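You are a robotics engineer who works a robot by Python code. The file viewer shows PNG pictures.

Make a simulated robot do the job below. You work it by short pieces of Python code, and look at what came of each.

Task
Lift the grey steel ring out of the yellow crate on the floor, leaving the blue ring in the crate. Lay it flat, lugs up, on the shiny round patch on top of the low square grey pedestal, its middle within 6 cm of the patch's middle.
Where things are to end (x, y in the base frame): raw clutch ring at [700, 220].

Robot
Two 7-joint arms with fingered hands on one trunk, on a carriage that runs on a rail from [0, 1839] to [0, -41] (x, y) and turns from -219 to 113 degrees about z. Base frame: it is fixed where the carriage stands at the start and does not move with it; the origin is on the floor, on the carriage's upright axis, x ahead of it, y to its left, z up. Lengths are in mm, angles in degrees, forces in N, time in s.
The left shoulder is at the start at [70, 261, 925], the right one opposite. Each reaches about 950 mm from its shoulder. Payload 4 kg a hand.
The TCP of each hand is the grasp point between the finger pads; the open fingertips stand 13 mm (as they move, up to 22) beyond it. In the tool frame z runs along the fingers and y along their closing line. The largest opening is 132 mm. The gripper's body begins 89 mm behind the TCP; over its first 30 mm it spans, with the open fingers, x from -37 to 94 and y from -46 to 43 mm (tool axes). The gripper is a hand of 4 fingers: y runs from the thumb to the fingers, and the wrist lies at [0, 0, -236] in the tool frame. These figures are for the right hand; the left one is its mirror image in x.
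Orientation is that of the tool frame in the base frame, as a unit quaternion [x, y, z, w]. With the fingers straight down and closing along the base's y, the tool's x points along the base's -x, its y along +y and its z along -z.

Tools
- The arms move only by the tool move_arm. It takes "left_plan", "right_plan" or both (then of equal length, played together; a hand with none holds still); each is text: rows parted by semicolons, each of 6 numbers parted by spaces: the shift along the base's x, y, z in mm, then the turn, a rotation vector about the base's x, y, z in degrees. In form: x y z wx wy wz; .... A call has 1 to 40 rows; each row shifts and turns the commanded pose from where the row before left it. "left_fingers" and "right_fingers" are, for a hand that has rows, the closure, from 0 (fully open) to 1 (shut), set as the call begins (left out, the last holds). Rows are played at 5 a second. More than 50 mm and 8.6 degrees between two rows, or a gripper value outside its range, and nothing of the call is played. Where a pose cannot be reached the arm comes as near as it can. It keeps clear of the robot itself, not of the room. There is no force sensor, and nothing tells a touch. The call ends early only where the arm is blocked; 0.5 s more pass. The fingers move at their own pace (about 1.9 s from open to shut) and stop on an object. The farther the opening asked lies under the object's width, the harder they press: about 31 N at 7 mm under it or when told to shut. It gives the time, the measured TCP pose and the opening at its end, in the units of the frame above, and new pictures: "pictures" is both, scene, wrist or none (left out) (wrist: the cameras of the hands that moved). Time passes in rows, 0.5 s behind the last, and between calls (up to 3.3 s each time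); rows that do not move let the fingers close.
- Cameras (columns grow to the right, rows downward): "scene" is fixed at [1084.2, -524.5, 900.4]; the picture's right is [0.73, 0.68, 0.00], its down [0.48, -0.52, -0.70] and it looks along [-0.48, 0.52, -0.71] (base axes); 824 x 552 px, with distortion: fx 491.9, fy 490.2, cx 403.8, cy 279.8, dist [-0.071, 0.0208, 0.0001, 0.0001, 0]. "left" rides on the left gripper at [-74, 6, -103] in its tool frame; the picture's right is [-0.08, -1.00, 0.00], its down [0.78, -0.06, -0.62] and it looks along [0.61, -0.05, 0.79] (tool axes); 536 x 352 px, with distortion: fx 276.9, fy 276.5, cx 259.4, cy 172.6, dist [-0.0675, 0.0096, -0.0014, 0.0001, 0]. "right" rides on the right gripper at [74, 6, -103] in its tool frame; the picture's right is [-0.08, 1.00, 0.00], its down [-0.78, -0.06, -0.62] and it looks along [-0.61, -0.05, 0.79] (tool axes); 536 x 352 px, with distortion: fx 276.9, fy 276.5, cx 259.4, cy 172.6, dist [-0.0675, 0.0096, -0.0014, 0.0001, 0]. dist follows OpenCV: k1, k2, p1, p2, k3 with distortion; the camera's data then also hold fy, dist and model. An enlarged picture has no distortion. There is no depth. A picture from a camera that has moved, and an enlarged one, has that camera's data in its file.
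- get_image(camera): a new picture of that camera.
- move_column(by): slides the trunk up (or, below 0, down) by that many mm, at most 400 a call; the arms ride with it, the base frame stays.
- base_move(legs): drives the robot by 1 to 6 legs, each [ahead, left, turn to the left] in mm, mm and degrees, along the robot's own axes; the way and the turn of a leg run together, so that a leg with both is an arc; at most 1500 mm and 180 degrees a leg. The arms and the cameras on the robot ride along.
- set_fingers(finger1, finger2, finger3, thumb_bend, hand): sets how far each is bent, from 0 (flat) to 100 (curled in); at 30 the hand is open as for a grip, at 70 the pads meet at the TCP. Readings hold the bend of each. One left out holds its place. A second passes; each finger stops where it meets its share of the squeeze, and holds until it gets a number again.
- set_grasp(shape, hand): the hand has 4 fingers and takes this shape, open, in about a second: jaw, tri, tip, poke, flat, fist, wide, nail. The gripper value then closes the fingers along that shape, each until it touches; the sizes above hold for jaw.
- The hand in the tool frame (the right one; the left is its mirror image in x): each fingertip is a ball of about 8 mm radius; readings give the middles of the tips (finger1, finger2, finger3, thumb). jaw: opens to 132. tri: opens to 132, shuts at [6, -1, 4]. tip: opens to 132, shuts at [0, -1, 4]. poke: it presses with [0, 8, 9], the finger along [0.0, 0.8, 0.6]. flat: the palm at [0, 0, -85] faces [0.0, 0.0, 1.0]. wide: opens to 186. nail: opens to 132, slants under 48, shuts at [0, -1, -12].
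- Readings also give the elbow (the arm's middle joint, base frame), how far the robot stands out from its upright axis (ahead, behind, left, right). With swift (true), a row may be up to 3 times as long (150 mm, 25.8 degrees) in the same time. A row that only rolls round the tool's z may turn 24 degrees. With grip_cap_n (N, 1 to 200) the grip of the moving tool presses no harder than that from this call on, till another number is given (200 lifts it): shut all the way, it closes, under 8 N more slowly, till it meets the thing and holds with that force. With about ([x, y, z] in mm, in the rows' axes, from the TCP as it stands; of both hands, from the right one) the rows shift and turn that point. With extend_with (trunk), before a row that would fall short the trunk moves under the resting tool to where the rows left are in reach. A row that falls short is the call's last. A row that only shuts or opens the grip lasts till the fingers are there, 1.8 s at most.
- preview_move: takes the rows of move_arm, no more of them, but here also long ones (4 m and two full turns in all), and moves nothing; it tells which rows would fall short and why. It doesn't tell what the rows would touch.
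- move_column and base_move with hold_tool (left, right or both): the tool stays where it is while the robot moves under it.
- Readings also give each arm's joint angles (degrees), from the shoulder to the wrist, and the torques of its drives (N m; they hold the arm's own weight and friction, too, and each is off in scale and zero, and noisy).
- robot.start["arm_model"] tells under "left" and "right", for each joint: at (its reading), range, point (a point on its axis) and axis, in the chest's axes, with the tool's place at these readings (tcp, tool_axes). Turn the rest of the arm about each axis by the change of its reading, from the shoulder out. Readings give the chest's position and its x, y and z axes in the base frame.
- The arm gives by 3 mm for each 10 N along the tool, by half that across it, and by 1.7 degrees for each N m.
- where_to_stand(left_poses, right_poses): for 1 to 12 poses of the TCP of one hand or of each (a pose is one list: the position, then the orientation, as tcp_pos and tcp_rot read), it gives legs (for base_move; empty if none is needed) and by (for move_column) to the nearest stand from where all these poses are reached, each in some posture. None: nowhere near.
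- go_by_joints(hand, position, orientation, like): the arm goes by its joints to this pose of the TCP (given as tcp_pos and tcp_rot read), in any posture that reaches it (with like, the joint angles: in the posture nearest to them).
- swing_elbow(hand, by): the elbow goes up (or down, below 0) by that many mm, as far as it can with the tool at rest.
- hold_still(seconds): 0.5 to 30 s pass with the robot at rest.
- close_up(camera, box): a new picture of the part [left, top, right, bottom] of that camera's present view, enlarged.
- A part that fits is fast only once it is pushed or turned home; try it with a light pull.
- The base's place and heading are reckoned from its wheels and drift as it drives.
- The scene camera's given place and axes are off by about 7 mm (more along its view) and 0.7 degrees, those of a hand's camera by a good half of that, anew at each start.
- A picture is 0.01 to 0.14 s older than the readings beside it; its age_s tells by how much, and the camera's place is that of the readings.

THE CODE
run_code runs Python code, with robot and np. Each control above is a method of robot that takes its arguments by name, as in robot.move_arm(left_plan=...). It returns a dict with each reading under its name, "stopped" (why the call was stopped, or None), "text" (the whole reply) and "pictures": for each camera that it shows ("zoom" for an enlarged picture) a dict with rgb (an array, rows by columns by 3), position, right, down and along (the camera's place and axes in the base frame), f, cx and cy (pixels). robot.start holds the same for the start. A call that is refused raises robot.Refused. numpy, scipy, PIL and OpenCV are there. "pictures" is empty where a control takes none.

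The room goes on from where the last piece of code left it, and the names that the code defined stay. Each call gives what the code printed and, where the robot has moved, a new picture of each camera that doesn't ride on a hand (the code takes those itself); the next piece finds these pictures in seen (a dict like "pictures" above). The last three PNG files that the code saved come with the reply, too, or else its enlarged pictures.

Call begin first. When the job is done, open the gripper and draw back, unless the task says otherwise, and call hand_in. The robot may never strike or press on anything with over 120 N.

Request:
begin()

```text
The code runs in /workdir/runs/start0.
t: 0.0
left_tcp_pos: [569.0, 264.6, 475.9]
left_tcp_rot: [0.0, 1.0, 0.0, 0.001]
left_width: 131.8
left_shape: jaw
left_bend: [30.0, 30.0, 30.0, 30.0]
left_fingertips: [[-22.8, 73.3, 5.2], [0.1, 73.7, 4.7], [23.2, 74.1, 5.0], [0.5, -75.4, 3.6]]
left_joint angles: [24.6, -5.3, -3.7, 90.2, -3.6, -115.1, 94.0]
left_joint torques: [18.77, -1.52, -1.71, 8.35, -1.13, -0.33, -0.26]
left_elbow: [253.3, 224.4, 600.2]
right_tcp_pos: [470.4, -244.1, 425.7]
right_tcp_rot: [0.001, 1.0, 0.0, 0.0]
right_width: 132.0
right_shape: jaw
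right_bend: [30.0, 30.0, 30.0, 30.0]
right_fingertips: [[23.5, 73.5, 5.1], [-0.6, 74.3, 5.3], [-22.8, 73.2, 4.7], [0.5, -74.3, 4.6]]
right_joint angles: [26.8, 40.0, -57.2, 114.1, 43.7, -93.6, -31.6]
right_joint torques: [12.97, 4.29, 6.06, 5.98, -0.68, -0.05, -0.09]
right_elbow: [223.5, -481.1, 664.2]
trunk travel left (down, up): [-402.0, 538.0]
robot x, y, heading: [-0.6, -1.6, -0.1]
stands out: [669.0, 219.0, 2049.0, 560.0]
chest position: [-0.1, 0.3, 925.0]
chest axes: [[1.0, 0.0, 0.0], [0.0, 1.0, 0.0], [0.0, 0.0, 1.0]]
at 0 s; pictures: scene
```

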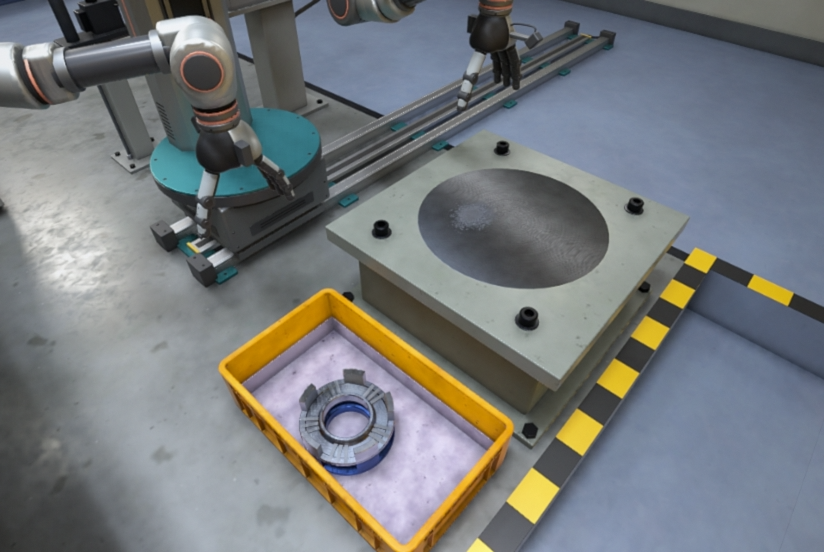

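```python
from PIL import Image
import cv2, json
print({k:v for k,v in robot.start.items() if k not in('pictures','text')})
def save(p,name): Image.fromarray(p['rgb']).save(name)
def info(p): print({k:(np.round(v,4).tolist() if isinstance(v,np.ndarray) else v) for k,v in p.items() if k!='rgb'})
z=robot.close_up(camera='scene',box=[270,340,430,500]); zs=z['pictures']['zoom']; save(zs,'z1.png'); info(zs)
r=robot.get_image(camera='right'); pr0=r['pictures']['right']; save(pr0,'r.png'); info(pr0)
r=robot.get_image(camera='left'); pl0=r['pictures']['left']; save(pl0,'l.png'); info(pl0)
ps0=robot.start['pictures']['scene']; info(ps0)
```

```text
{'stopped': None, 't': 0.0, 'left_tcp_pos': [569.0, 264.6, 475.9], 'left_tcp_rot': [0.0, 1.0, 0.0, 0.001], 'left_width': 131.8, 'left_shape': 'jaw', 'left_bend': [30.0, 30.0, 30.0, 30.0], 'left_fingertips': [[-22.8, 73.3, 5.2], [0.1, 73.7, 4.7], [23.2, 74.1, 5.0], [0.5, -75.4, 3.6]], 'left_joint angles': [24.6, -5.3, -3.7, 90.2, -3.6, -115.1, 94.0], 'left_joint torques': [18.77, -1.52, -1.71, 8.35, -1.13, -0.33, -0.26], 'left_elbow': [253.3, 224.4, 600.2], 'right_tcp_pos': [470.4, -244.1, 425.7], 'right_tcp_rot': [0.001, 1.0, 0.0, 0.0], 'right_width': 132.0, 'right_shape': 'jaw', 'right_bend': [30.0, 30.0, 30.0, 30.0], 'right_fingertips': [[23.5, 73.5, 5.1], [-0.6, 74.3, 5.3], [-22.8, 73.2, 4.7], [0.5, -74.3, 4.6]], 'right_joint angles': [26.8, 40.0, -57.2, 114.1, 43.7, -93.6, -31.6], 'right_joint torques': [12.97, 4.29, 6.06, 5.98, -0.68, -0.05, -0.09], 'right_elbow': [223.5, -481.1, 664.2], 'trunk travel left (down, up)': [-402.0, 538.0], 'robot x, y, heading': [-0.6, -1.6, -0.1], 'stands out': [669.0, 219.0, 2049.0, 560.0], 'chest position': [-0.1, 0.3, 925.0], 'chest axes': [[1.0, 0.0, 0.0], [0.0, 1.0, 0.0], [0.0, 0.0, 1.0]], 'arm_model':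 {'left': {'at': [24.61, -5.32, -3.7, 90.17, -3.62, -115.07, 94.05], 'range': [[-66.0, 170.0], [-23.0, 147.0], [-147.0, 147.0], [2.0, 144.0], [-164.0, 164.0], [-115.0, 115.0], [-172.0, 172.0]], 'point': [[70.0, 187.9, 0.0], [70.0, 261.0, 0.0], [116.3, 250.7, -101.2], [252.8, 224.5, -324.1], [361.4, 214.8, -307.6], [569.0, 265.1, -212.5], [569.0, 265.1, -267.5]], 'axis': [[0.0, -1.0, 0.0], [0.9092, 0.0, 0.4164], [-0.4146, 0.0927, 0.9053], [-0.0971, -0.9936, 0.0572], [-0.9036, 0.0639, -0.4236], [-0.0705, -0.9975, 0.0], [0.0002, 0.0, 1.0]], 'slides': [False, False, False, False, False, False, False], 'tcp': [569.0, 265.1, -448.8], 'tool_axes': [[-1.0, -0.0001, 0.0002], [-0.0001, 1.0, 0.0], [-0.0002, 0.0, -1.0]]}, 'right': {'at': [26.81, 39.96, -57.24, 114.1, 43.67, -93.59, -31.57], 'range': [[-66.0, 170.0], [-23.0, 147.0], [-147.0, 147.0], [2.0, 144.0], [-164.0, 164.0], [-115.0, 115.0], [-172.0, 172.0]], 'point': [[70.0, -187.9, 0.0], [70.0, -261.0, 0.0], [108.6, -332.8, -76.5], [221.6, -480.2, -262.3], [295.9, -400.3, -278.4], [468.4, -243.1, -264.4], [468.4, -243.1, -319.4]], 'axis': [[0.0, -1.0, 0.0], [-0.8925, 0.0, -0.451], [0.3457, -0.6423, -0.6841], [0.5938, -0.4147, 0.6895], [0.522, 0.8507, 0.0621], [0.8523, -0.523, 0.0004], [0.0001, -0.0006, -1.0]], 'slides': [False, False, False, False, False, False, False], 'tcp': [468.4, -243.2, -500.8], 'tool_axes': [[-1.0, -0.0007, -0.0001], [-0.0007, 1.0, -0.0006], [0.0001, -0.0006, -1.0]]}}}
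{'position': [1084.2, -524.5, 900.4], 'right': [0.7336, 0.6796, 0.0], 'down': [0.4821, -0.5205, -0.7047], 'along': [-0.4789, 0.517, -0.7095], 'f': 1640.6, 'cx': 594.9, 'cy': -201.7, 'age_s': 0.073}
{'position': [393.0, -237.5, 527.8], 'right': [0.0766, 0.997, 0.001], 'down': [0.7841, -0.0608, 0.6176], 'along': [0.6158, -0.0466, -0.7865], 'f': 276.9, 'cx': 259.4, 'cy': 172.6, 'fy': 276.5, 'dist': [-0.0675, 0.0096, -0.0014, 0.0001, 0.0], 'model': 'radial', 'age_s': 0.039}
{'position': [642.2, 268.9, 580.3], 'right': [0.0773, -0.997, -0.001], 'down': [-0.7846, -0.0614, 0.617], 'along': [-0.6151, -0.0469, -0.787], 'f': 276.9, 'cx': 259.4, 'cy': 172.6, 'fy': 276.5, 'dist': [-0.0675, 0.0096, -0.0014, 0.0001, 0.0], 'model': 'radial', 'age_s': 0.034}
{'position': [1084.2, -524.5, 900.4], 'right': [0.7336, 0.6796, 0.0], 'down': [0.4821, -0.5205, -0.7047], 'along': [-0.4789, 0.517, -0.7095], 'f': 491.9, 'cx': 403.8, 'cy': 279.8, 'fy': 490.2, 'dist': [-0.071, 0.0208, 0.0001, 0.0001, 0.0], 'model': 'radial', 'age_s': 0.073}
at 0 s; pictures: z1.png, r.png, l.png
```

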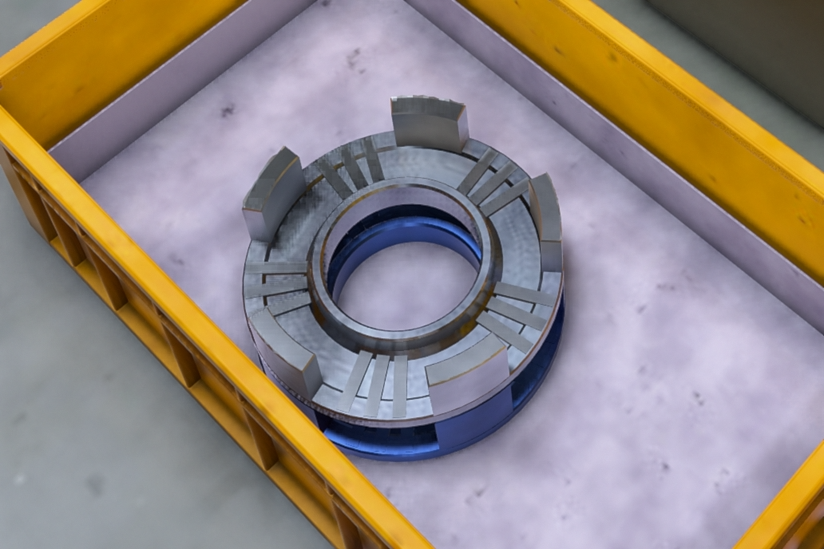

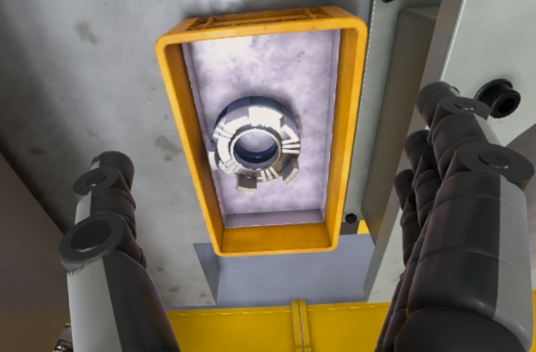

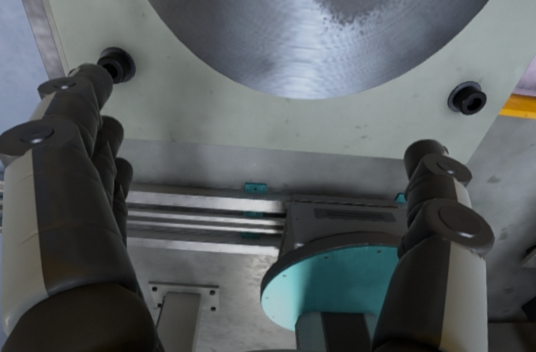

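```python
z=robot.close_up(camera='right',box=[195,85,325,205]); zr=z['pictures']['zoom']; save(zr,'z2.png'); info(zr); print(zr['rgb'].shape, zs['rgb'].shape)
z=robot.close_up(camera='scene',box=[310,110,710,400]); zp=z['pictures']['zoom']; save(zp,'z3.png'); info(zp)
z=robot.close_up(camera='scene',box=[292,360,408,480]); zs2=z['pictures']['zoom']; save(zs2,'z4.png'); info(zs2)
```

```text
{'position': [393.0, -237.5, 527.8], 'right': [0.0766, 0.997, 0.001], 'down': [0.7841, -0.0608, 0.6176], 'along': [0.6158, -0.0466, -0.7865], 'f': 801.9, 'cx': 266.1, 'cy': 256.3, 'age_s': 0.039}
(351, 536, 3) (549, 824, 3)
{'position': [1084.2, -524.5, 900.4], 'right': [0.7336, 0.6796, 0.0], 'down': [0.4821, -0.5205, -0.7047], 'along': [-0.4789, 0.517, -0.7095], 'f': 900.0, 'cx': 209.3, 'cy': 322.0, 'age_s': 0.073}
{'position': [1084.2, -524.5, 900.4], 'right': [0.7336, 0.6796, 0.0], 'down': [0.4821, -0.5205, -0.7047], 'along': [-0.4789, 0.517, -0.7095], 'f': 2191.3, 'cx': 655.3, 'cy': -359.2, 'age_s': 0.073}
at 0 s; pictures: z2.png, z3.png, z4.png
```

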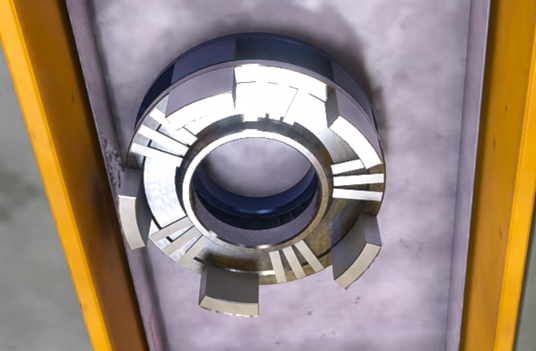

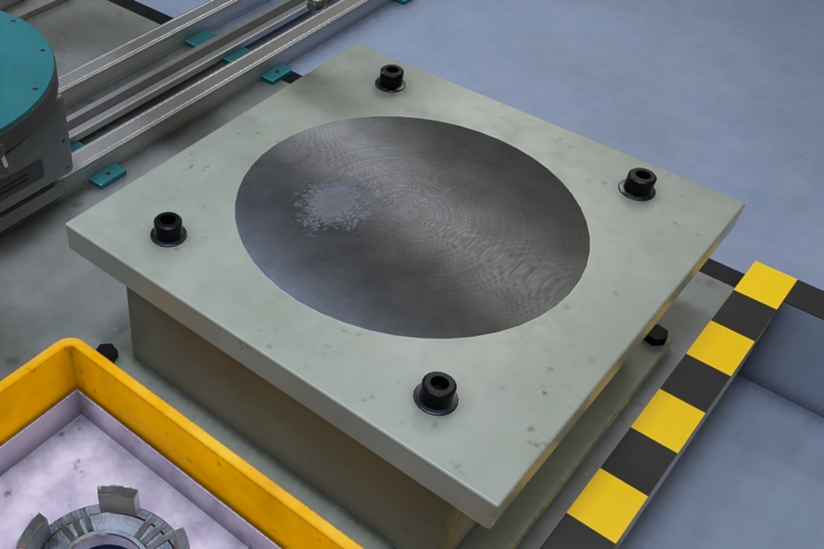

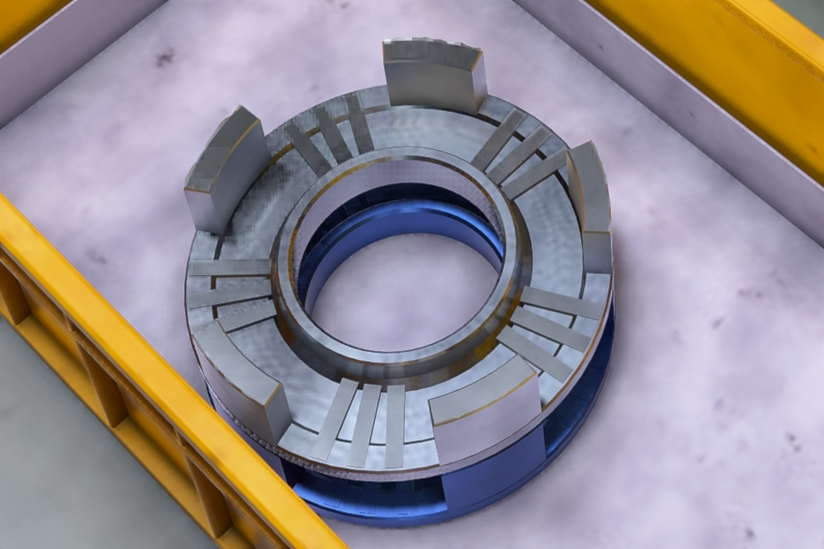

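```python
def ray(p,u,v):
    if 'dist' in p:
        K=np.array([[p['f'],0,p['cx']],[0,p['fy'],p['cy']],[0,0,1.]])
        x,y=cv2.undistortPoints(np.array([[[u,v]]],float),K,np.array(p['dist'],float))[0,0]
    else: x,y=(u-p['cx'])/p['f'],(v-p['cy'])/p['f']
    d=x*np.array(p['right'])+y*np.array(p['down'])+np.array(p['along'])
    return np.array(p['position'],float),d/np.linalg.norm(d)
def onz(p,u,v,z):
    o,d=ray(p,u,v); return o+d*(z-o[2])/d[2]
def tri(*obs):
    A=np.zeros((3,3));b=np.zeros(3);R=[]
    for p,u,v in obs:
        o,d=ray(p,u,v);M=np.eye(3)-np.outer(d,d);A+=M;b+=M@o;R.append((M,o))
    X=np.linalg.solve(A,b);return X.round(1),[round(float(np.linalg.norm(M@(X-o))),1) for M,o in R]
def proj(p,X):
    X=np.atleast_2d(X)-np.array(p['position']);c=np.c_[X@np.array(p['right']),X@np.array(p['down']),X@np.array(p['along'])]
    x,y=c[:,0]/c[:,2],c[:,1]/c[:,2]
    if 'dist' in p:
        k1,k2,p1,p2,k3=p['dist'];r2=x*x+y*y;s=1+k1*r2+k2*r2*r2
        x,y=x*s+2*p1*x*y+p2*(r2+2*x*x),y*s+p1*(r2+2*y*y)+2*p2*x*y
    return np.c_[p['cx']+p['f']*x,p['cy']+p.get('fy',p['f'])*y]
print('hub',tri((zs2,397,255),(zr,255,192)))
# crate corners
print('crate',tri((ps0,329,290),(pr0,335,250)),tri((ps0,220,367),(pr0,215,255)),tri((ps0,512,425),(pr0,366,22)))
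for z in (100,150,200,250,300): print(z,onz(zp,412,220,z).round(0),[onz(zp,*q,z).round(0) for q in [(67,224),(357,45),(744,204),(497,508)]])
print('bolts',tri((zp,168,220),(pl0,475,102)),tri((zp,391,72),(pl0,108,66)), tri((zp,438,380),(pr0,508,102)))
```

```text
hub (array([ 692.5, -263.9,   76.6]), [3.8, 3.8])
crate (array([ 635. , -194.7,  346.2]), [19.1, 19.1]) (array([ 647. , -361.1,  336.9]), [53.2, 53.2]) (array([ 709. ,  336.6, -855.1]), [115.8, 115.8])
100 [616. 402. 100.] [array([265.,  65., 100.]), array([261., 757., 100.]), array([946., 758., 100.]), array([949.,  62., 100.])]
150 [645. 344. 150.] [array([316.,  28., 150.]), array([312., 677., 150.]), array([955., 678., 150.]), array([957.,  25., 150.])]
200 [674. 286. 200.] [array([368.,  -8., 200.]), array([363., 597., 200.]), array([964., 598., 200.]), array([966., -11., 200.])]
250 [704. 229. 250.] [array([419., -45., 250.]), array([415., 517., 250.]), array([972., 518., 250.]), array([974., -48., 250.])]
300 [733. 171. 300.] [array([470., -82., 300.]), array([466., 437., 300.]), array([981., 438., 300.]), array([983., -85., 300.])]
bolts (array([533.6,   6.8, 285.9]), [2.3, 2.3]) (array([542.9, 414.7, 297.5]), [4.4, 4.4]) (array([ 722.9,  387.5, -134.2]), [9.7, 9.7])
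at 0 s; pictures: none, as the robot has not moved
```

```python
print('crate',tri((ps0,329,290),(pr0,364,22)),tri((ps0,220,367),(pr0,157,41)),tri((ps0,512,425),(pr0,335,250)))
print('bolt',tri((zp,168,220),(pr0,508,102)),tri((zp,168,220),(pl0,475,102),(pr0,508,102)))
for z in (60,70,77,85,95):
    print(z,'zs2 bore',[onz(zs2,*q,z).round(0)[:2].tolist() for q in [(289,258),(505,250),(397,158),(395,352)]],'zr',[onz(zr,*q,z).round(0)[:2].tolist() for q in [(190,192),(320,192),(255,138),(255,245)]])
    print('   outer',[onz(zs2,*q,z).round(0)[:2].tolist() for q in [(186,290),(612,285),(390,474),(370,87)]])
print(robot.where_to_stand(right_poses=[[692,-264,70,0,1,0,0],[700,220,280,0,1,0,0],[692,-264,350,0,1,0,0]])['text'])
```

```text
crate (array([ 466.9, -101.2,  130.1]), [4.5, 4.5]) (array([ 469. , -375.8,  135.4]), [4.3, 4.3]) (array([ 941.8, -101.4,  138. ]), [1.2, 1.2])
bolt (array([521.8,  13.1, 273.3]), [3.8, 3.8]) (array([526.9,   6.6, 279. ]), [5.1, 7.7, 8.1])
60 zs2 bore [[653.0, -287.0], [717.0, -222.0], [651.0, -223.0], [717.0, -285.0]] zr [[698.0, -314.0], [705.0, -223.0], [659.0, -265.0], [748.0, -273.0]]
   outer [[633.0, -326.0], [762.0, -203.0], [754.0, -321.0], [615.0, -207.0]]
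70 zs2 bore [[658.0, -290.0], [722.0, -226.0], [656.0, -227.0], [722.0, -288.0]] zr [[692.0, -312.0], [699.0, -224.0], [653.0, -264.0], [741.0, -272.0]]
   outer [[638.0, -328.0], [766.0, -207.0], [758.0, -323.0], [621.0, -211.0]]
77 zs2 bore [[662.0, -292.0], [725.0, -228.0], [660.0, -229.0], [725.0, -290.0]] zr [[687.0, -311.0], [694.0, -224.0], [649.0, -264.0], [735.0, -271.0]]
   outer [[642.0, -330.0], [768.0, -210.0], [760.0, -325.0], [624.0, -213.0]]
85 zs2 bore [[666.0, -294.0], [728.0, -231.0], [664.0, -232.0], [728.0, -292.0]] zr [[682.0, -310.0], [689.0, -224.0], [645.0, -263.0], [729.0, -271.0]]
   outer [[646.0, -332.0], [771.0, -213.0], [764.0, -327.0], [629.0, -216.0]]
95 zs2 bore [[671.0, -297.0], [733.0, -235.0], [669.0, -236.0], [733.0, -295.0]] zr [[675.0, -308.0], [682.0, -224.0], [639.0, -263.0], [722.0, -270.0]]
   outer [[652.0, -334.0], [775.0, -216.0], [767.0, -329.0], [635.0, -220.0]]
legs: [[0.0, 0.0, 60.0]]
by: -300.0
at 0 s; pictures: scene
```

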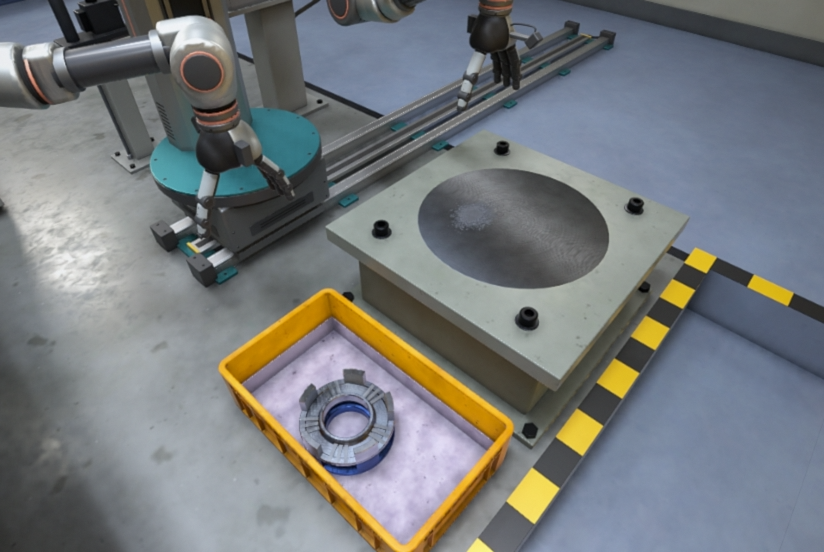

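```python
for q in [(130,165),(290,112),(325,103),(212,285),(165,250),(610,48),(0,210),(700,250),(480,545)]: print(q,onz(ps0,*q,0).round(0))
z=robot.close_up(camera='scene',box=[0,0,420,290]); save(z['pictures']['zoom'],'z1.png')
print(robot.preview_move(left_plan='0 0 300 0 0 0')['text'])
print(robot.preview_move(right_plan='150 -20 0 0 0 0;0 0 -100 0 0 0')['text'])
for q in ([0,1,0,0],[0.7071,0.7071,0,0],[-0.7071,0.7071,0,0]):
    print(q,robot.where_to_stand(right_poses=[[692,-264,60]+q,[692,-264,350]+q])['text'])
```

```text
(130, 165) [-604. -101.    0.]
(290, 112) [-498.  517.    0.]
(325, 103) [-455.  663.    0.]
(212, 285) [ 126. -219.   -0.]
(165, 250) [ -93. -236.   -0.]
(610, 48) [ 110. 2080.   -0.]
(0, 210) [-672. -507.    0.]
(700, 250) [1008.  786.    0.]
(480, 545) [1005. -248.    0.]
left hand would fall short: row 1 (row 1: the arm would meet the robot's body; short by 291.0 mm and 0.0 degrees; another posture of the arm reaches the last pose; with extend_with the robot looks for a place from which the rows are in reach)
left fingertips at the last pose, as now bent (base frame): [[592.0, 339.0, 771.0], [569.0, 339.0, 771.0], [546.0, 339.0, 771.0], [569.0, 189.0, 772.0]]
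every row is in reach
right fingertips at the last pose, as now bent (base frame): [[595.0, -189.0, 319.0], [618.0, -189.0, 319.0], [641.0, -189.0, 319.0], [618.0, -338.0, 320.0]]
[0, 1, 0, 0] legs: [[0.0, 0.0, 30.0]]
by: -400.0
[0.7071, 0.7071, 0, 0] legs: [[0.0, 0.0, 30.0]]
by: -400.0
[-0.7071, 0.7071, 0, 0] legs: [[0.0, 0.0, 30.0]]
by: -400.0
at 0 s; pictures: scene, z1.png
```

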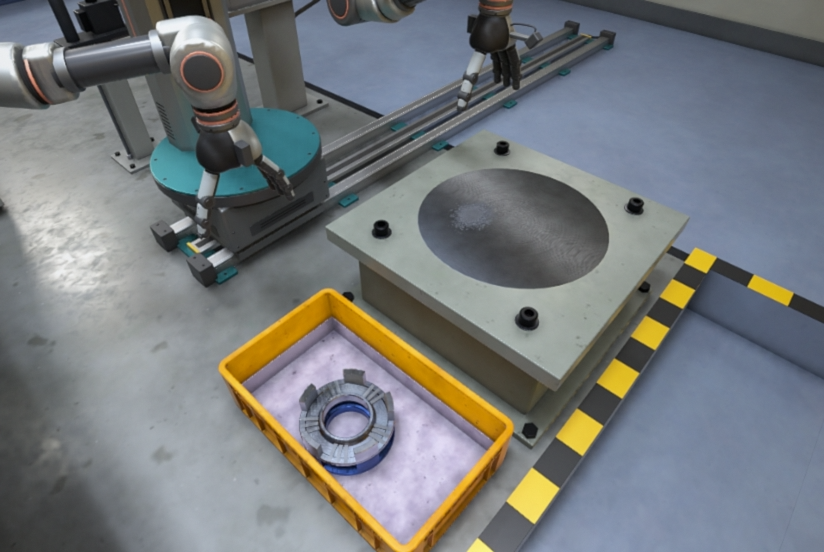

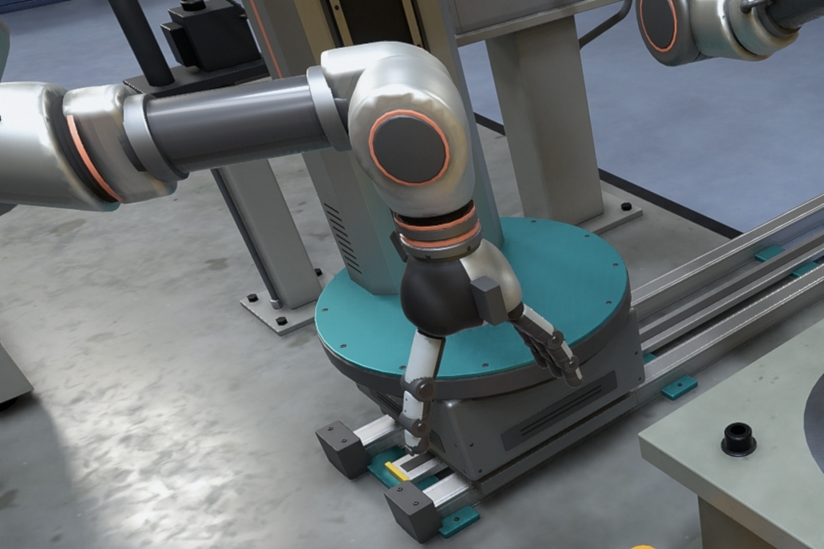

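```python
from scipy.spatial.transform import Rotation as Rot
def rows(d,w=(0,0,0),n=None,step=40,astep=7):
    d=np.array(d,float);w=np.array(w,float)
    if n is None: n=int(max(1,np.ceil(np.linalg.norm(d)/step),np.ceil(np.linalg.norm(w)/astep)))
    return ';'.join([' '.join('%.3f'%v for v in np.r_[d,w]/n)]*n)
def st(r,h='right'):
    print('t',r['t'],'stopped',r['stopped'])
    for k in ['tcp_pos','tcp_rot','width','bend','fingertips','joint angles','joint torques','elbow']: print(' ',k,r.get(h+'_'+k))
    print(' ',r.get('robot x, y, heading'),r.get('chest position'),r.get('trunk travel left (down, up)'))
pl=rows([150,0,200],[0,-60,0])+';'+rows([0,0,250],[0,-20,0])
print(robot.preview_move(left_plan=pl)['text'])
for hd in (30,45): pass
```

```text
every row is in reach
left fingertips at the last pose, as now bent (base frame): [[728.0, 339.0, 948.0], [724.0, 339.0, 925.0], [720.0, 339.0, 902.0], [723.0, 189.0, 925.0]]
at 0 s; pictures: scene
```

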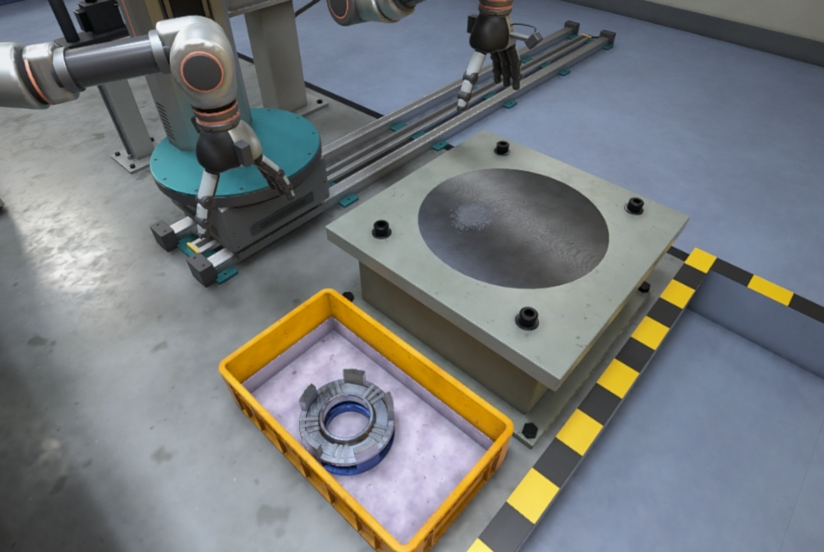

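```python
r=robot.move_arm(left_plan=rows([120,0,170],[0,-60,0]),pictures='wrist'); st(r,'left'); save(r['pictures']['left'],'l.png')
r=robot.move_arm(right_plan=rows([110,-20,-100]),pictures='wrist'); st(r); pr1=r['pictures']['right']; save(pr1,'r.png')
c=proj(pr1,[692,-264,70])[0];print(c)
z=robot.close_up(camera='right',box=[int(c[0]-100),int(c[1]-75),int(c[0]+100),int(c[1]+75)]); zr1=z['pictures']['zoom']; save(zr1,'z2.png'); info(zr1)
```

```text
t 2.3 stopped None
  tcp_pos [690.4, 264.3, 646.6]
  tcp_rot [0.003, 0.867, 0.0, 0.499]
  width 131.8
  bend [30.0, 30.0, 30.0, 30.0]
  fingertips [[-22.8, 73.3, 5.2], [0.1, 73.7, 4.7], [23.2, 74.1, 5.0], [0.5, -75.4, 3.6]]
  joint angles [16.7, -4.9, -6.2, 111.5, -8.3, -68.9, 93.9]
  joint torques [15.78, -1.23, -1.39, 8.64, -1.11, 0.55, -0.33]
  elbow [209.3, 226.0, 579.9]
  [-0.6, -1.6, -0.1] [-0.2, 0.4, 925.2] [-402.0, 538.0]
t 3.6 stopped None
  tcp_pos [577.7, -264.1, 326.7]
  tcp_rot [-0.001, 1.0, 0.0, -0.002]
  width 132.0
  bend [30.0, 30.0, 30.0, 30.0]
  fingertips [[23.5, 73.5, 5.1], [-0.6, 74.3, 5.3], [-22.8, 73.2, 4.7], [0.5, -74.3, 4.6]]
  joint angles [35.4, 27.3, -60.5, 76.2, 44.9, -77.9, -49.0]
  joint torques [17.12, 2.52, 5.67, 4.6, -0.72, 0.0, -0.07]
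  elbow [279.2, -407.4, 652.6]
  [-0.6, -1.6, -0.1] [-0.3, 0.2, 925.3] [-402.0, 538.0]
[265.6779005  123.69790741]
{'position': [501.5, -259.1, 430.3], 'right': [0.0748, 0.9972, 0.0007], 'down': [0.7869, -0.0594, 0.6141], 'along': [0.6125, -0.0454, -0.7892], 'f': 634.4, 'cx': 254.6, 'cy': 291.9, 'age_s': 0.024}
at 4 s; pictures: scene, l.png, r.png, z2.png
```

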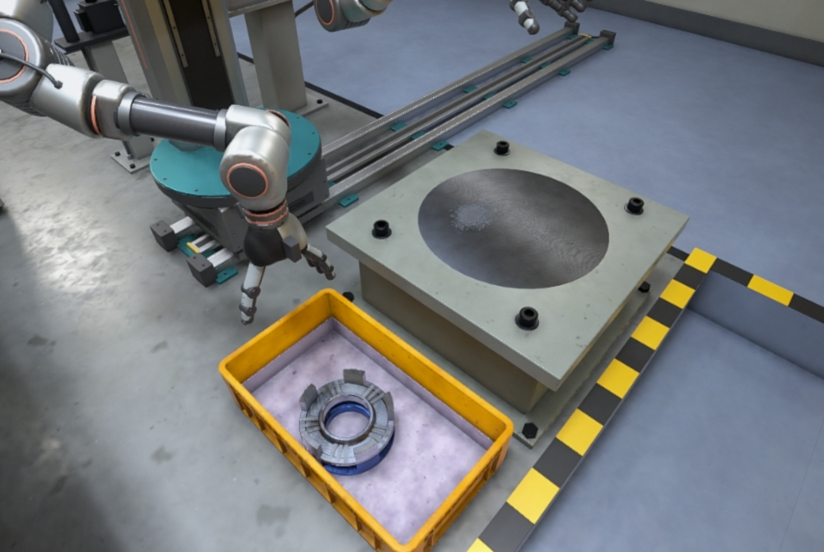

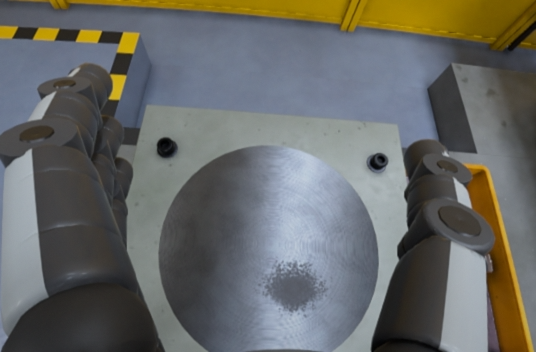

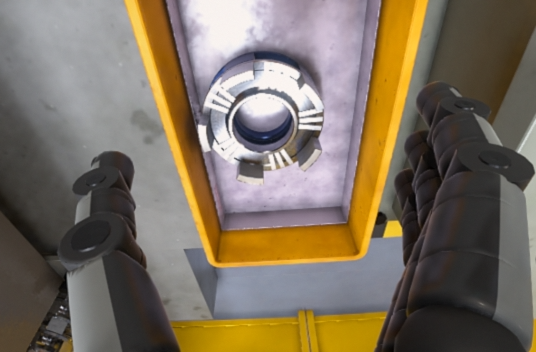

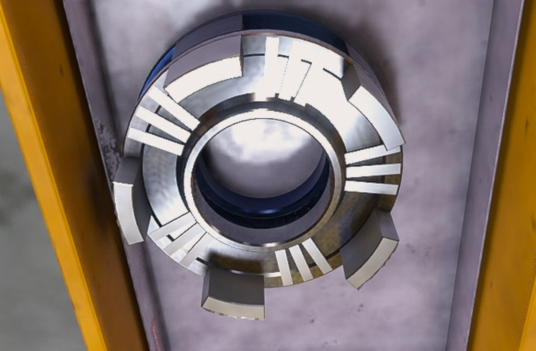

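```python
pl1=robot.get_image(camera='left')['pictures']['left']; info(pl1)
print('corners',tri((pl1,147,105),(zp,744,204)),tri((pl1,398,124),(zp,497,508)))
print('bolts',tri((pl1,166,147),(zp,641,177)),tri((pl1,379,160),(zp,438,380)))
for z in (250,255,260,265):
    print(z,[onz(pl1,*q,z).round(0)[:2].tolist() for q in [(159,258),(378,258),(270,145)]],[onz(zp,*q,z).round(0)[:2].tolist() for q in [(235,207),(589,243),(380,116),(445,338)]])
r=robot.move_arm(left_plan=rows([0,0,250],[0,-20,0])); st(r,'left')
r=robot.base_move(legs=[[0,0,45]],hold_tool='right'); st(r); st(r,'left')
```

```text
{'position': [636.6, 268.1, 762.8], 'right': [0.0359, -0.9973, 0.0636], 'down': [-0.9268, -0.0571, -0.3711], 'along': [0.3738, -0.0456, -0.9264], 'f': 276.9, 'cx': 259.4, 'cy': 172.6, 'fy': 276.5, 'dist': [-0.0675, 0.0096, -0.0014, 0.0001, 0.0], 'model': 'radial', 'age_s': 0.052}
corners (array([975.1, 486.3, 269. ]), [0.7, 0.7]) (array([974.8, -59.2, 263.6]), [2.0, 2.0])
bolts (array([872.3, 425.3, 287.5]), [2.7, 2.7]) (array([870.9,   9.2, 285.9]), [0.6, 0.6])
250 [[670.0, 414.0], [686.0, 16.0], [907.0, 223.0]] [[539.0, 109.0], [872.0, 329.0], [550.0, 383.0], [834.0, 93.0]]
255 [[670.0, 413.0], [685.0, 18.0], [904.0, 223.0]] [[543.0, 104.0], [873.0, 322.0], [554.0, 376.0], [836.0, 88.0]]
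260 [[669.0, 411.0], [685.0, 21.0], [902.0, 224.0]] [[547.0, 99.0], [875.0, 315.0], [558.0, 369.0], [837.0, 84.0]]
265 [[669.0, 410.0], [684.0, 23.0], [899.0, 224.0]] [[551.0, 94.0], [876.0, 309.0], [562.0, 362.0], [839.0, 79.0]]
t 5.4 stopped None
  tcp_pos [687.5, 265.7, 898.2]
  tcp_rot [0.001, 0.766, 0.001, 0.643]
  width 131.8
  bend [30.0, 30.0, 30.0, 30.0]
  fingertips [[-22.8, 73.3, 5.2], [0.1, 73.7, 4.7], [23.2, 74.1, 5.0], [0.5, -75.4, 3.6]]
  joint angles [35.0, -5.0, -7.3, 123.6, -8.8, -79.2, 93.2]
  joint torques [18.72, -1.99, -0.99, 5.11, -0.54, 0.64, -0.24]
  elbow [309.5, 222.2, 639.4]
  [-0.6, -1.6, -0.1] [0.2, 0.1, 924.2] [-402.0, 538.0]
t 12.2 stopped None
  tcp_pos [576.5, -265.0, 325.2]
  tcp_rot [0.001, 1.0, 0.0, 0.001]
  width 132.0
  bend [30.0, 30.0, 30.0, 30.0]
  fingertips [[23.5, 73.5, 5.1], [-0.6, 74.3, 5.3], [-22.8, 73.2, 4.7], [0.5, -74.3, 4.6]]
  joint angles [-28.1, 84.4, -42.4, 105.7, 44.2, -28.1, -0.1]
  joint torques [2.34, 14.99, 3.24, 1.24, -0.41, -0.02, -0.09]
  elbow [488.2, -401.5, 860.9]
  [1.6, 4.2, 44.7] [0.2, 0.1, 924.3] [-402.0, 538.0]
t 12.2 stopped None
  tcp_pos [299.9, 673.7, 897.6]
  tcp_rot [-0.291, 0.708, 0.246, 0.595]
  width 131.8
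  bend [30.0, 30.0, 30.0, 30.0]
  fingertips [[-22.8, 73.3, 5.2], [0.1, 73.7, 4.7], [23.2, 74.1, 5.0], [0.5, -75.4, 3.6]]
  joint angles [34.9, -5.0, -7.3, 123.6, -8.8, -79.0, 93.2]
  joint torques [18.87, -1.95, -1.06, 5.49, -0.72, 0.62, -0.27]
  elbow [58.4, 377.5, 639.7]
  [1.6, 4.2, 44.7] [0.2, 0.1, 924.3] [-402.0, 538.0]
at 12 s; pictures: scene
```

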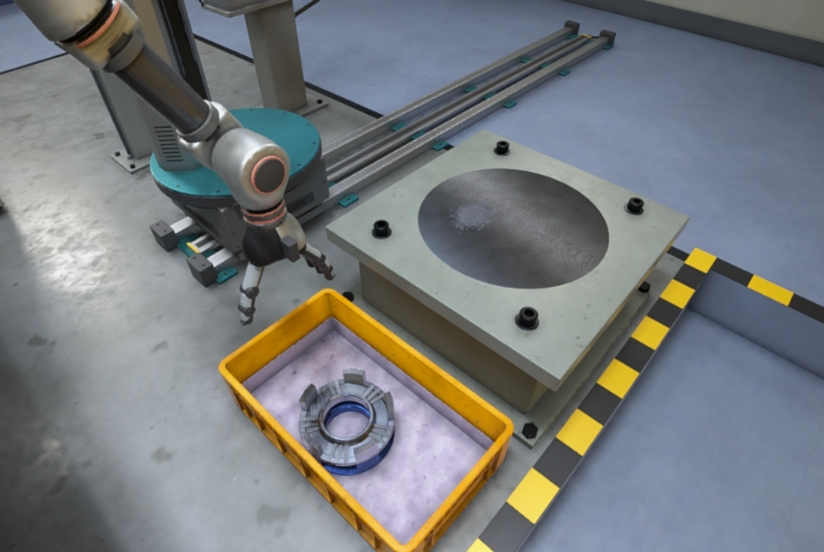

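```python
r=robot.move_column(by=-250,hold_tool='right'); st(r); print(r['left_tcp_pos'],r['left_elbow'])
cur=r
def goto(pos,quat=None,fingers=None,step=40,astep=7,pics='none',**kw):
    global cur
    d=np.array(pos,float)-np.array(cur['right_tcp_pos'])
    w=np.zeros(3) if quat is None else (Rot.from_quat(quat)*Rot.from_quat(cur['right_tcp_rot']).inv()).as_rotvec(degrees=True)
    a=dict(right_plan=rows(d,w,step=step,astep=astep),pictures=pics,**kw)
    if fingers is not None:a['right_fingers']=fingers
    cur=robot.move_arm(**a); return cur
def Q(yaw,pitch=0): return (Rot.from_euler('z',yaw,degrees=True)*Rot.from_euler('y',pitch,degrees=True)*Rot.from_quat([0,1,0,0])).as_quat()
def zoomon(cam,X,rad,name):
    p=robot.get_image(camera=cam)['pictures'][cam]
    c=proj(p,X)[0]; s=p['f']*rad/np.linalg.norm(np.array(X)-np.array(p['position']))
    H,W=p['rgb'].shape[:2]
    b=[max(0,int(c[0]-1.5*s)),max(0,int(c[1]-s)),min(W,int(c[0]+1.5*s)),min(H,int(c[1]+s))]
    z=robot.close_up(camera=cam,box=b)['pictures']['zoom']
    im=Image.fromarray(z['rgb'])
    if cam!='scene': im=im.resize((im.width*2,im.height*2),Image.LANCZOS); z=dict(z); z['rgb']=np.array(im); z['f']*=2; z['cx']=z['cx']*2+.5; z['cy']=z['cy']*2+.5
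    im.save(name); return p,z
goto([690,-264,220],Q(0)); st(cur)
pa,za=zoomon('right',[692,-264,65],105,'za.png')
goto([590,-264,190],Q(0)); st(cur)
pb,zb=zoomon('right',[692,-264,65],105,'zb.png')
```

```text
t 16.6 stopped None
  tcp_pos [576.2, -265.2, 325.2]
  tcp_rot [0.001, 1.0, 0.0, 0.001]
  width 132.0
  bend [30.0, 30.0, 30.0, 30.0]
  fingertips [[23.5, 73.5, 5.1], [-0.6, 74.3, 5.3], [-22.8, 73.2, 4.7], [0.5, -74.3, 4.6]]
  joint angles [-16.5, 132.6, -66.8, 131.8, 32.5, -1.6, 27.9]
  joint torques [4.58, 13.94, 0.29, -1.64, 0.06, -0.13, -0.05]
  elbow [495.4, -285.8, 892.4]
  [1.6, 4.2, 44.7] [-0.0, -1.1, 674.2] [-152.0, 788.0]
[300.8, 673.7, 648.3] [59.9, 376.9, 386.1]
t 17.8 stopped None
  tcp_pos [690.8, -263.6, 218.7]
  tcp_rot [0.002, 1.0, 0.0, 0.0]
  width 132.0
  bend [30.0, 30.0, 30.0, 30.0]
  fingertips [[23.5, 73.5, 5.1], [-0.6, 74.3, 5.3], [-22.8, 73.2, 4.7], [0.5, -74.3, 4.6]]
  joint angles [-52.0, 124.7, -39.3, 103.0, 38.8, 9.9, 32.9]
  joint torques [9.43, 9.98, -1.17, -2.43, 0.1, -0.06, -0.11]
  elbow [576.7, -241.4, 776.5]
  [1.6, 4.2, 44.7] [-0.2, -1.1, 674.3] [-152.0, 788.0]
t 18.9 stopped None
  tcp_pos [590.5, -265.4, 188.1]
  tcp_rot [0.002, 1.0, 0.0, 0.002]
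  width 132.0
  bend [30.0, 30.0, 30.0, 30.0]
  fingertips [[23.5, 73.5, 5.1], [-0.6, 74.3, 5.3], [-22.8, 73.2, 4.7], [0.5, -74.3, 4.6]]
  joint angles [-31.6, 110.4, -50.9, 117.2, 28.4, -11.3, 29.7]
  joint torques [4.74, 14.02, 0.62, 0.18, -0.04, 0.03, -0.01]
  elbow [537.3, -336.6, 756.7]
  [1.6, 4.2, 44.7] [0.1, -1.0, 674.2] [-152.0, 788.0]
at 19 s; pictures: scene, za.png, zb.png
```

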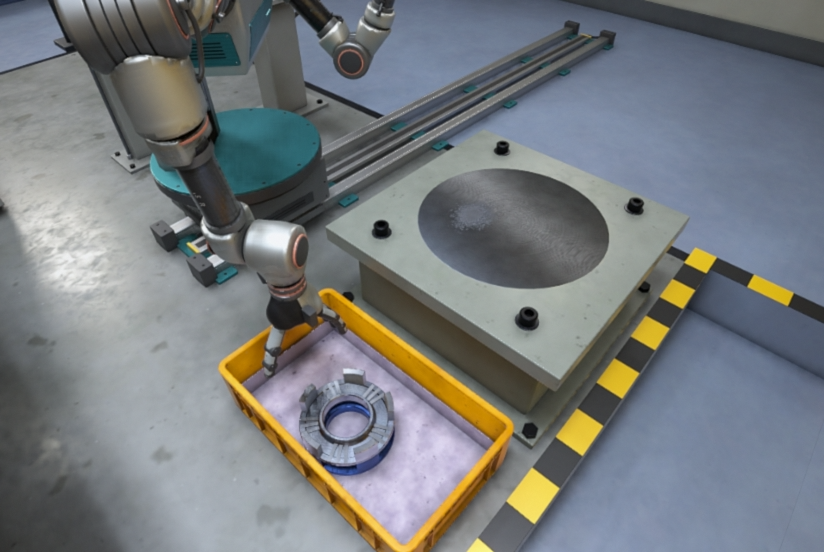

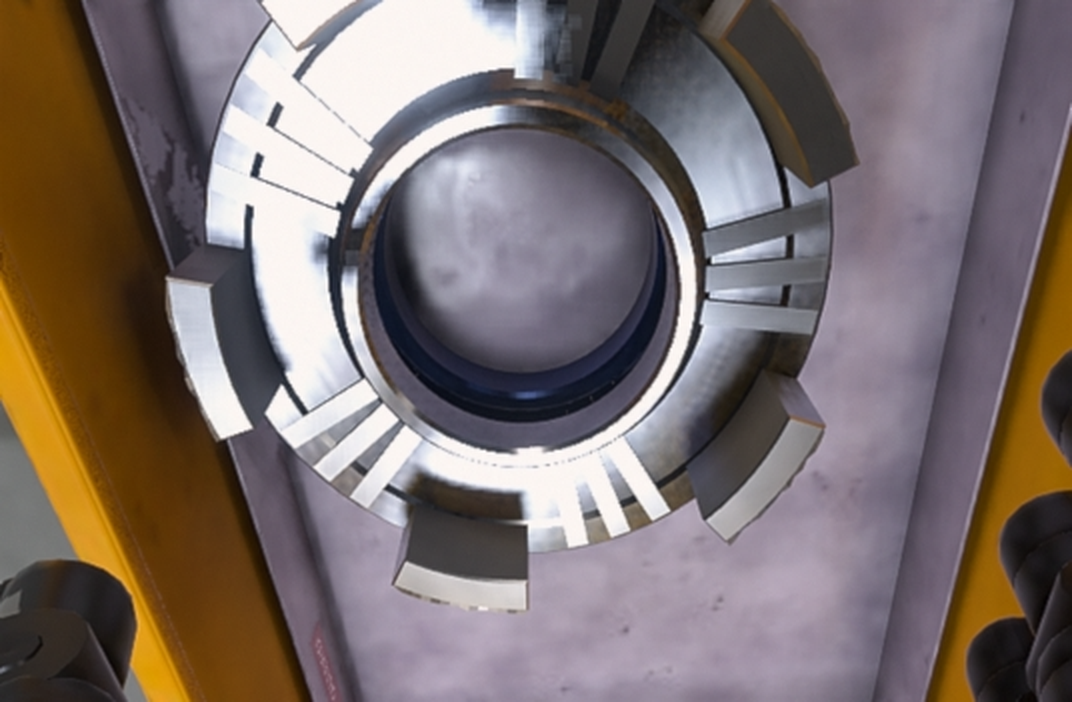

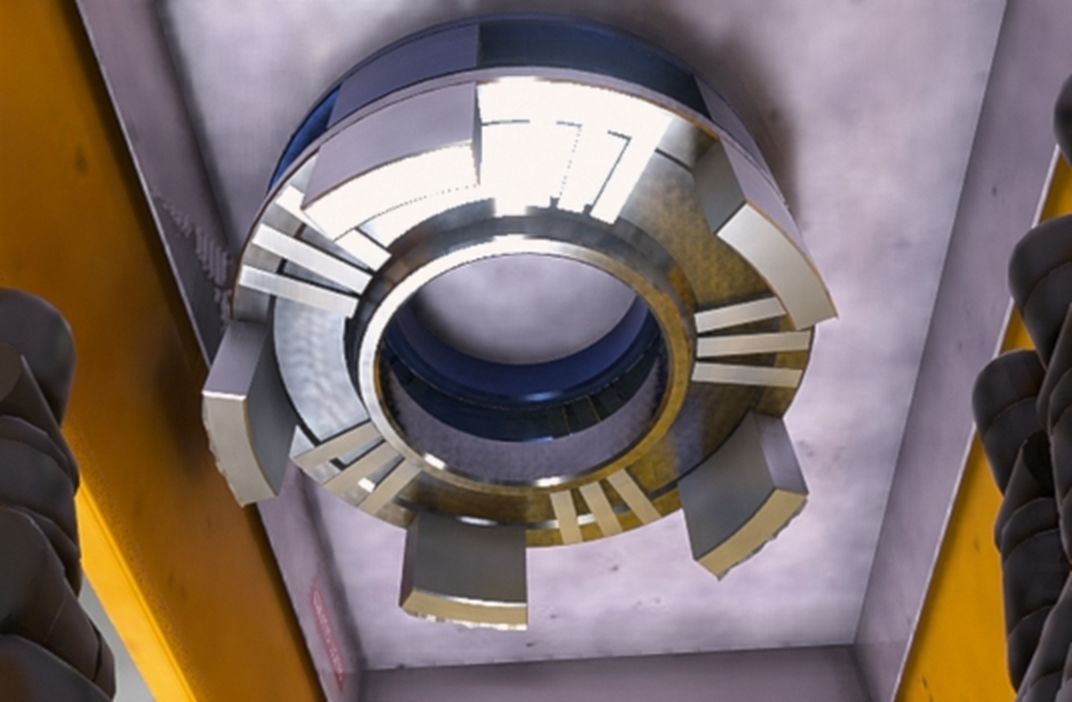

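```python
M={'A top in1':((404,562),(415,592)),'A top in2':((527,581),(526,602)),'A bot in1':((414,504),(421,512)),'A bot in2':((527,526),(526,533)),
'B top in1':((790,417),(776,488)),'B top in2':((706,518),(699,561)),'B top out1':((823,427),(808,493)),'B top out2':((729,541),(720,579)),'B bot in':((765,370),(752,414)),
'C top in1':((211,283),(245,397)),'C top in2':((252,428),(275,494)),'C top out1':((167,278),(203,391)),'C top out2':((222,439),(243,505)),
'D top out':((858,163),(836,317)),'D top in':((815,186),(797,329)),'E top in':((298,49),(334,238)),'rib':((812,333),(797,387)),'ribin':((703,324),(694,381))}
T={}
for k,(a,b) in M.items():
    T[k]=tri((za,*a),(zb,*b)); print(k,T[k])
from scipy.optimize import least_squares
def fitc(obs,x0=(690,-264,75,44)):
    def f(x): return np.concatenate([[np.linalg.norm(onz(p,*q,x[2])[:2]-x[:2])-x[3] for q in qs] for p,qs in obs])
    s=least_squares(f,x0); return s.x.round(1),np.abs(s.fun).max().round(1)
print('bore',fitc([(za,[(520,126),(360,290),(678,285),(520,447),(410,171),(635,178)]),(zb,[(525,252),(380,365),(668,365),(525,477),(430,282),(625,286)])]))
print('hub top outer',fitc([(za,[(520,104),(342,285),(698,285),(520,466)]),(zb,[(525,235),(361,365),(688,365),(525,491)])]))
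print('flange outer',fitc([(za,[(832,235),(818,333),(206,215),(225,105),(560,550),(668,520),(350,497)]),(zb,[(814,345),(795,398),(560,545),(650,522),(520,77),(600,86),(240,265),(330,490)])],(690,-264,60,87)))
```

```text
A top in1 (array([ 759.8, -309.5,  100.2]), [0.9, 0.9])
A top in2 (array([ 772.5, -273.5,   96.6]), [0.3, 0.3])
A bot in1 (array([ 759.4, -310. ,   65.6]), [1.0, 1.0])
A bot in2 (array([ 768.5, -273. ,   69.7]), [0.6, 0.6])
B top in1 (array([ 722.8, -196.1,   97.8]), [0.6, 0.6])
B top in2 (array([ 752.1, -218. ,   99.7]), [0.9, 0.9])
B top out1 (array([ 727.3, -186. ,   96.3]), [0.8, 0.8])
B top out2 (array([ 759.8, -211.1,  101.1]), [0.8, 0.8])
B bot in (array([ 722.2, -196.4,   65.3]), [0.5, 0.5])
C top in1 (array([ 674.9, -343.9,   98.6]), [0.3, 0.3])
C top in2 (array([ 714.4, -345.2,   97. ]), [0.3, 0.3])
C top out1 (array([ 673.3, -355.4,   96.7]), [0.1, 0.1])
C top out2 (array([ 716.1, -354.3,   99. ]), [0.3, 0.3])
D top out (array([ 660.7, -186.9,   98.3]), [0.5, 0.5])
D top in (array([ 665.2, -195.8,   96.4]), [0.5, 0.5])
E top in (array([ 629. , -310.9,   95.8]), [0.4, 0.4])
rib (array([ 712. , -183.2,   65.1]), [0.6, 0.6])
ribin (array([ 706.5, -215.8,   65.6]), [0.5, 0.5])
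bore (array([ 693.9, -268.8,   73.5,   43.6]), np.float64(1.3))
hub top outer (array([ 695.4, -268.7,   72. ,   49.7]), np.float64(0.8))
flange outer (array([ 694.6, -268.5,   63.1,   89.3]), np.float64(1.2))
at 19 s; pictures: none, as the robot has not moved
```

```python
goto([694,-268,220],Q(-72)); st(cur)
cur=robot.set_grasp(shape='wide',hand='right'); st(cur)
pc=robot.get_image(camera='right')['pictures']['right']; Image.fromarray(pc['rgb']).resize((1072,704),Image.LANCZOS).save('r.png')
p,z=zoomon('scene',[694,-268,200],190,'z1.png')
```

```text
t 21.6 stopped None
  tcp_pos [693.3, -266.5, 221.1]
  tcp_rot [0.586, 0.811, 0.004, -0.003]
  width 132.0
  bend [30.0, 30.0, 30.0, 30.0]
  fingertips [[23.5, 73.5, 5.1], [-0.6, 74.3, 5.3], [-22.8, 73.2, 4.7], [0.5, -74.3, 4.6]]
  joint angles [-59.6, 132.9, -38.3, 106.6, 73.9, 15.2, 76.5]
  joint torques [11.48, 7.44, -2.8, -2.53, 0.19, 0.02, -0.13]
  elbow [593.9, -185.0, 776.9]
  [1.6, 4.2, 44.7] [0.6, 0.0, 675.5] [-152.0, 788.0]
t 22.5 stopped None
  tcp_pos [693.1, -266.7, 221.2]
  tcp_rot [0.585, 0.811, 0.003, -0.001]
  width 183.6
  bend [3.0, 3.0, 3.0, 0.0]
  fingertips [[22.9, 101.0, -12.0], [0.8, 100.9, -11.9], [-23.7, 100.8, -11.8], [0.6, -101.2, -15.0]]
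  joint angles [-59.4, 132.7, -38.3, 106.6, 73.9, 15.0, 76.3]
  joint torques [11.44, 6.95, -2.44, -2.53, 0.21, -0.1, -0.11]
  elbow [590.5, -185.3, 777.2]
  [1.6, 4.2, 44.7] [0.5, 0.0, 675.5] [-152.0, 788.0]
at 22 s; pictures: scene, r.png, z1.png
```

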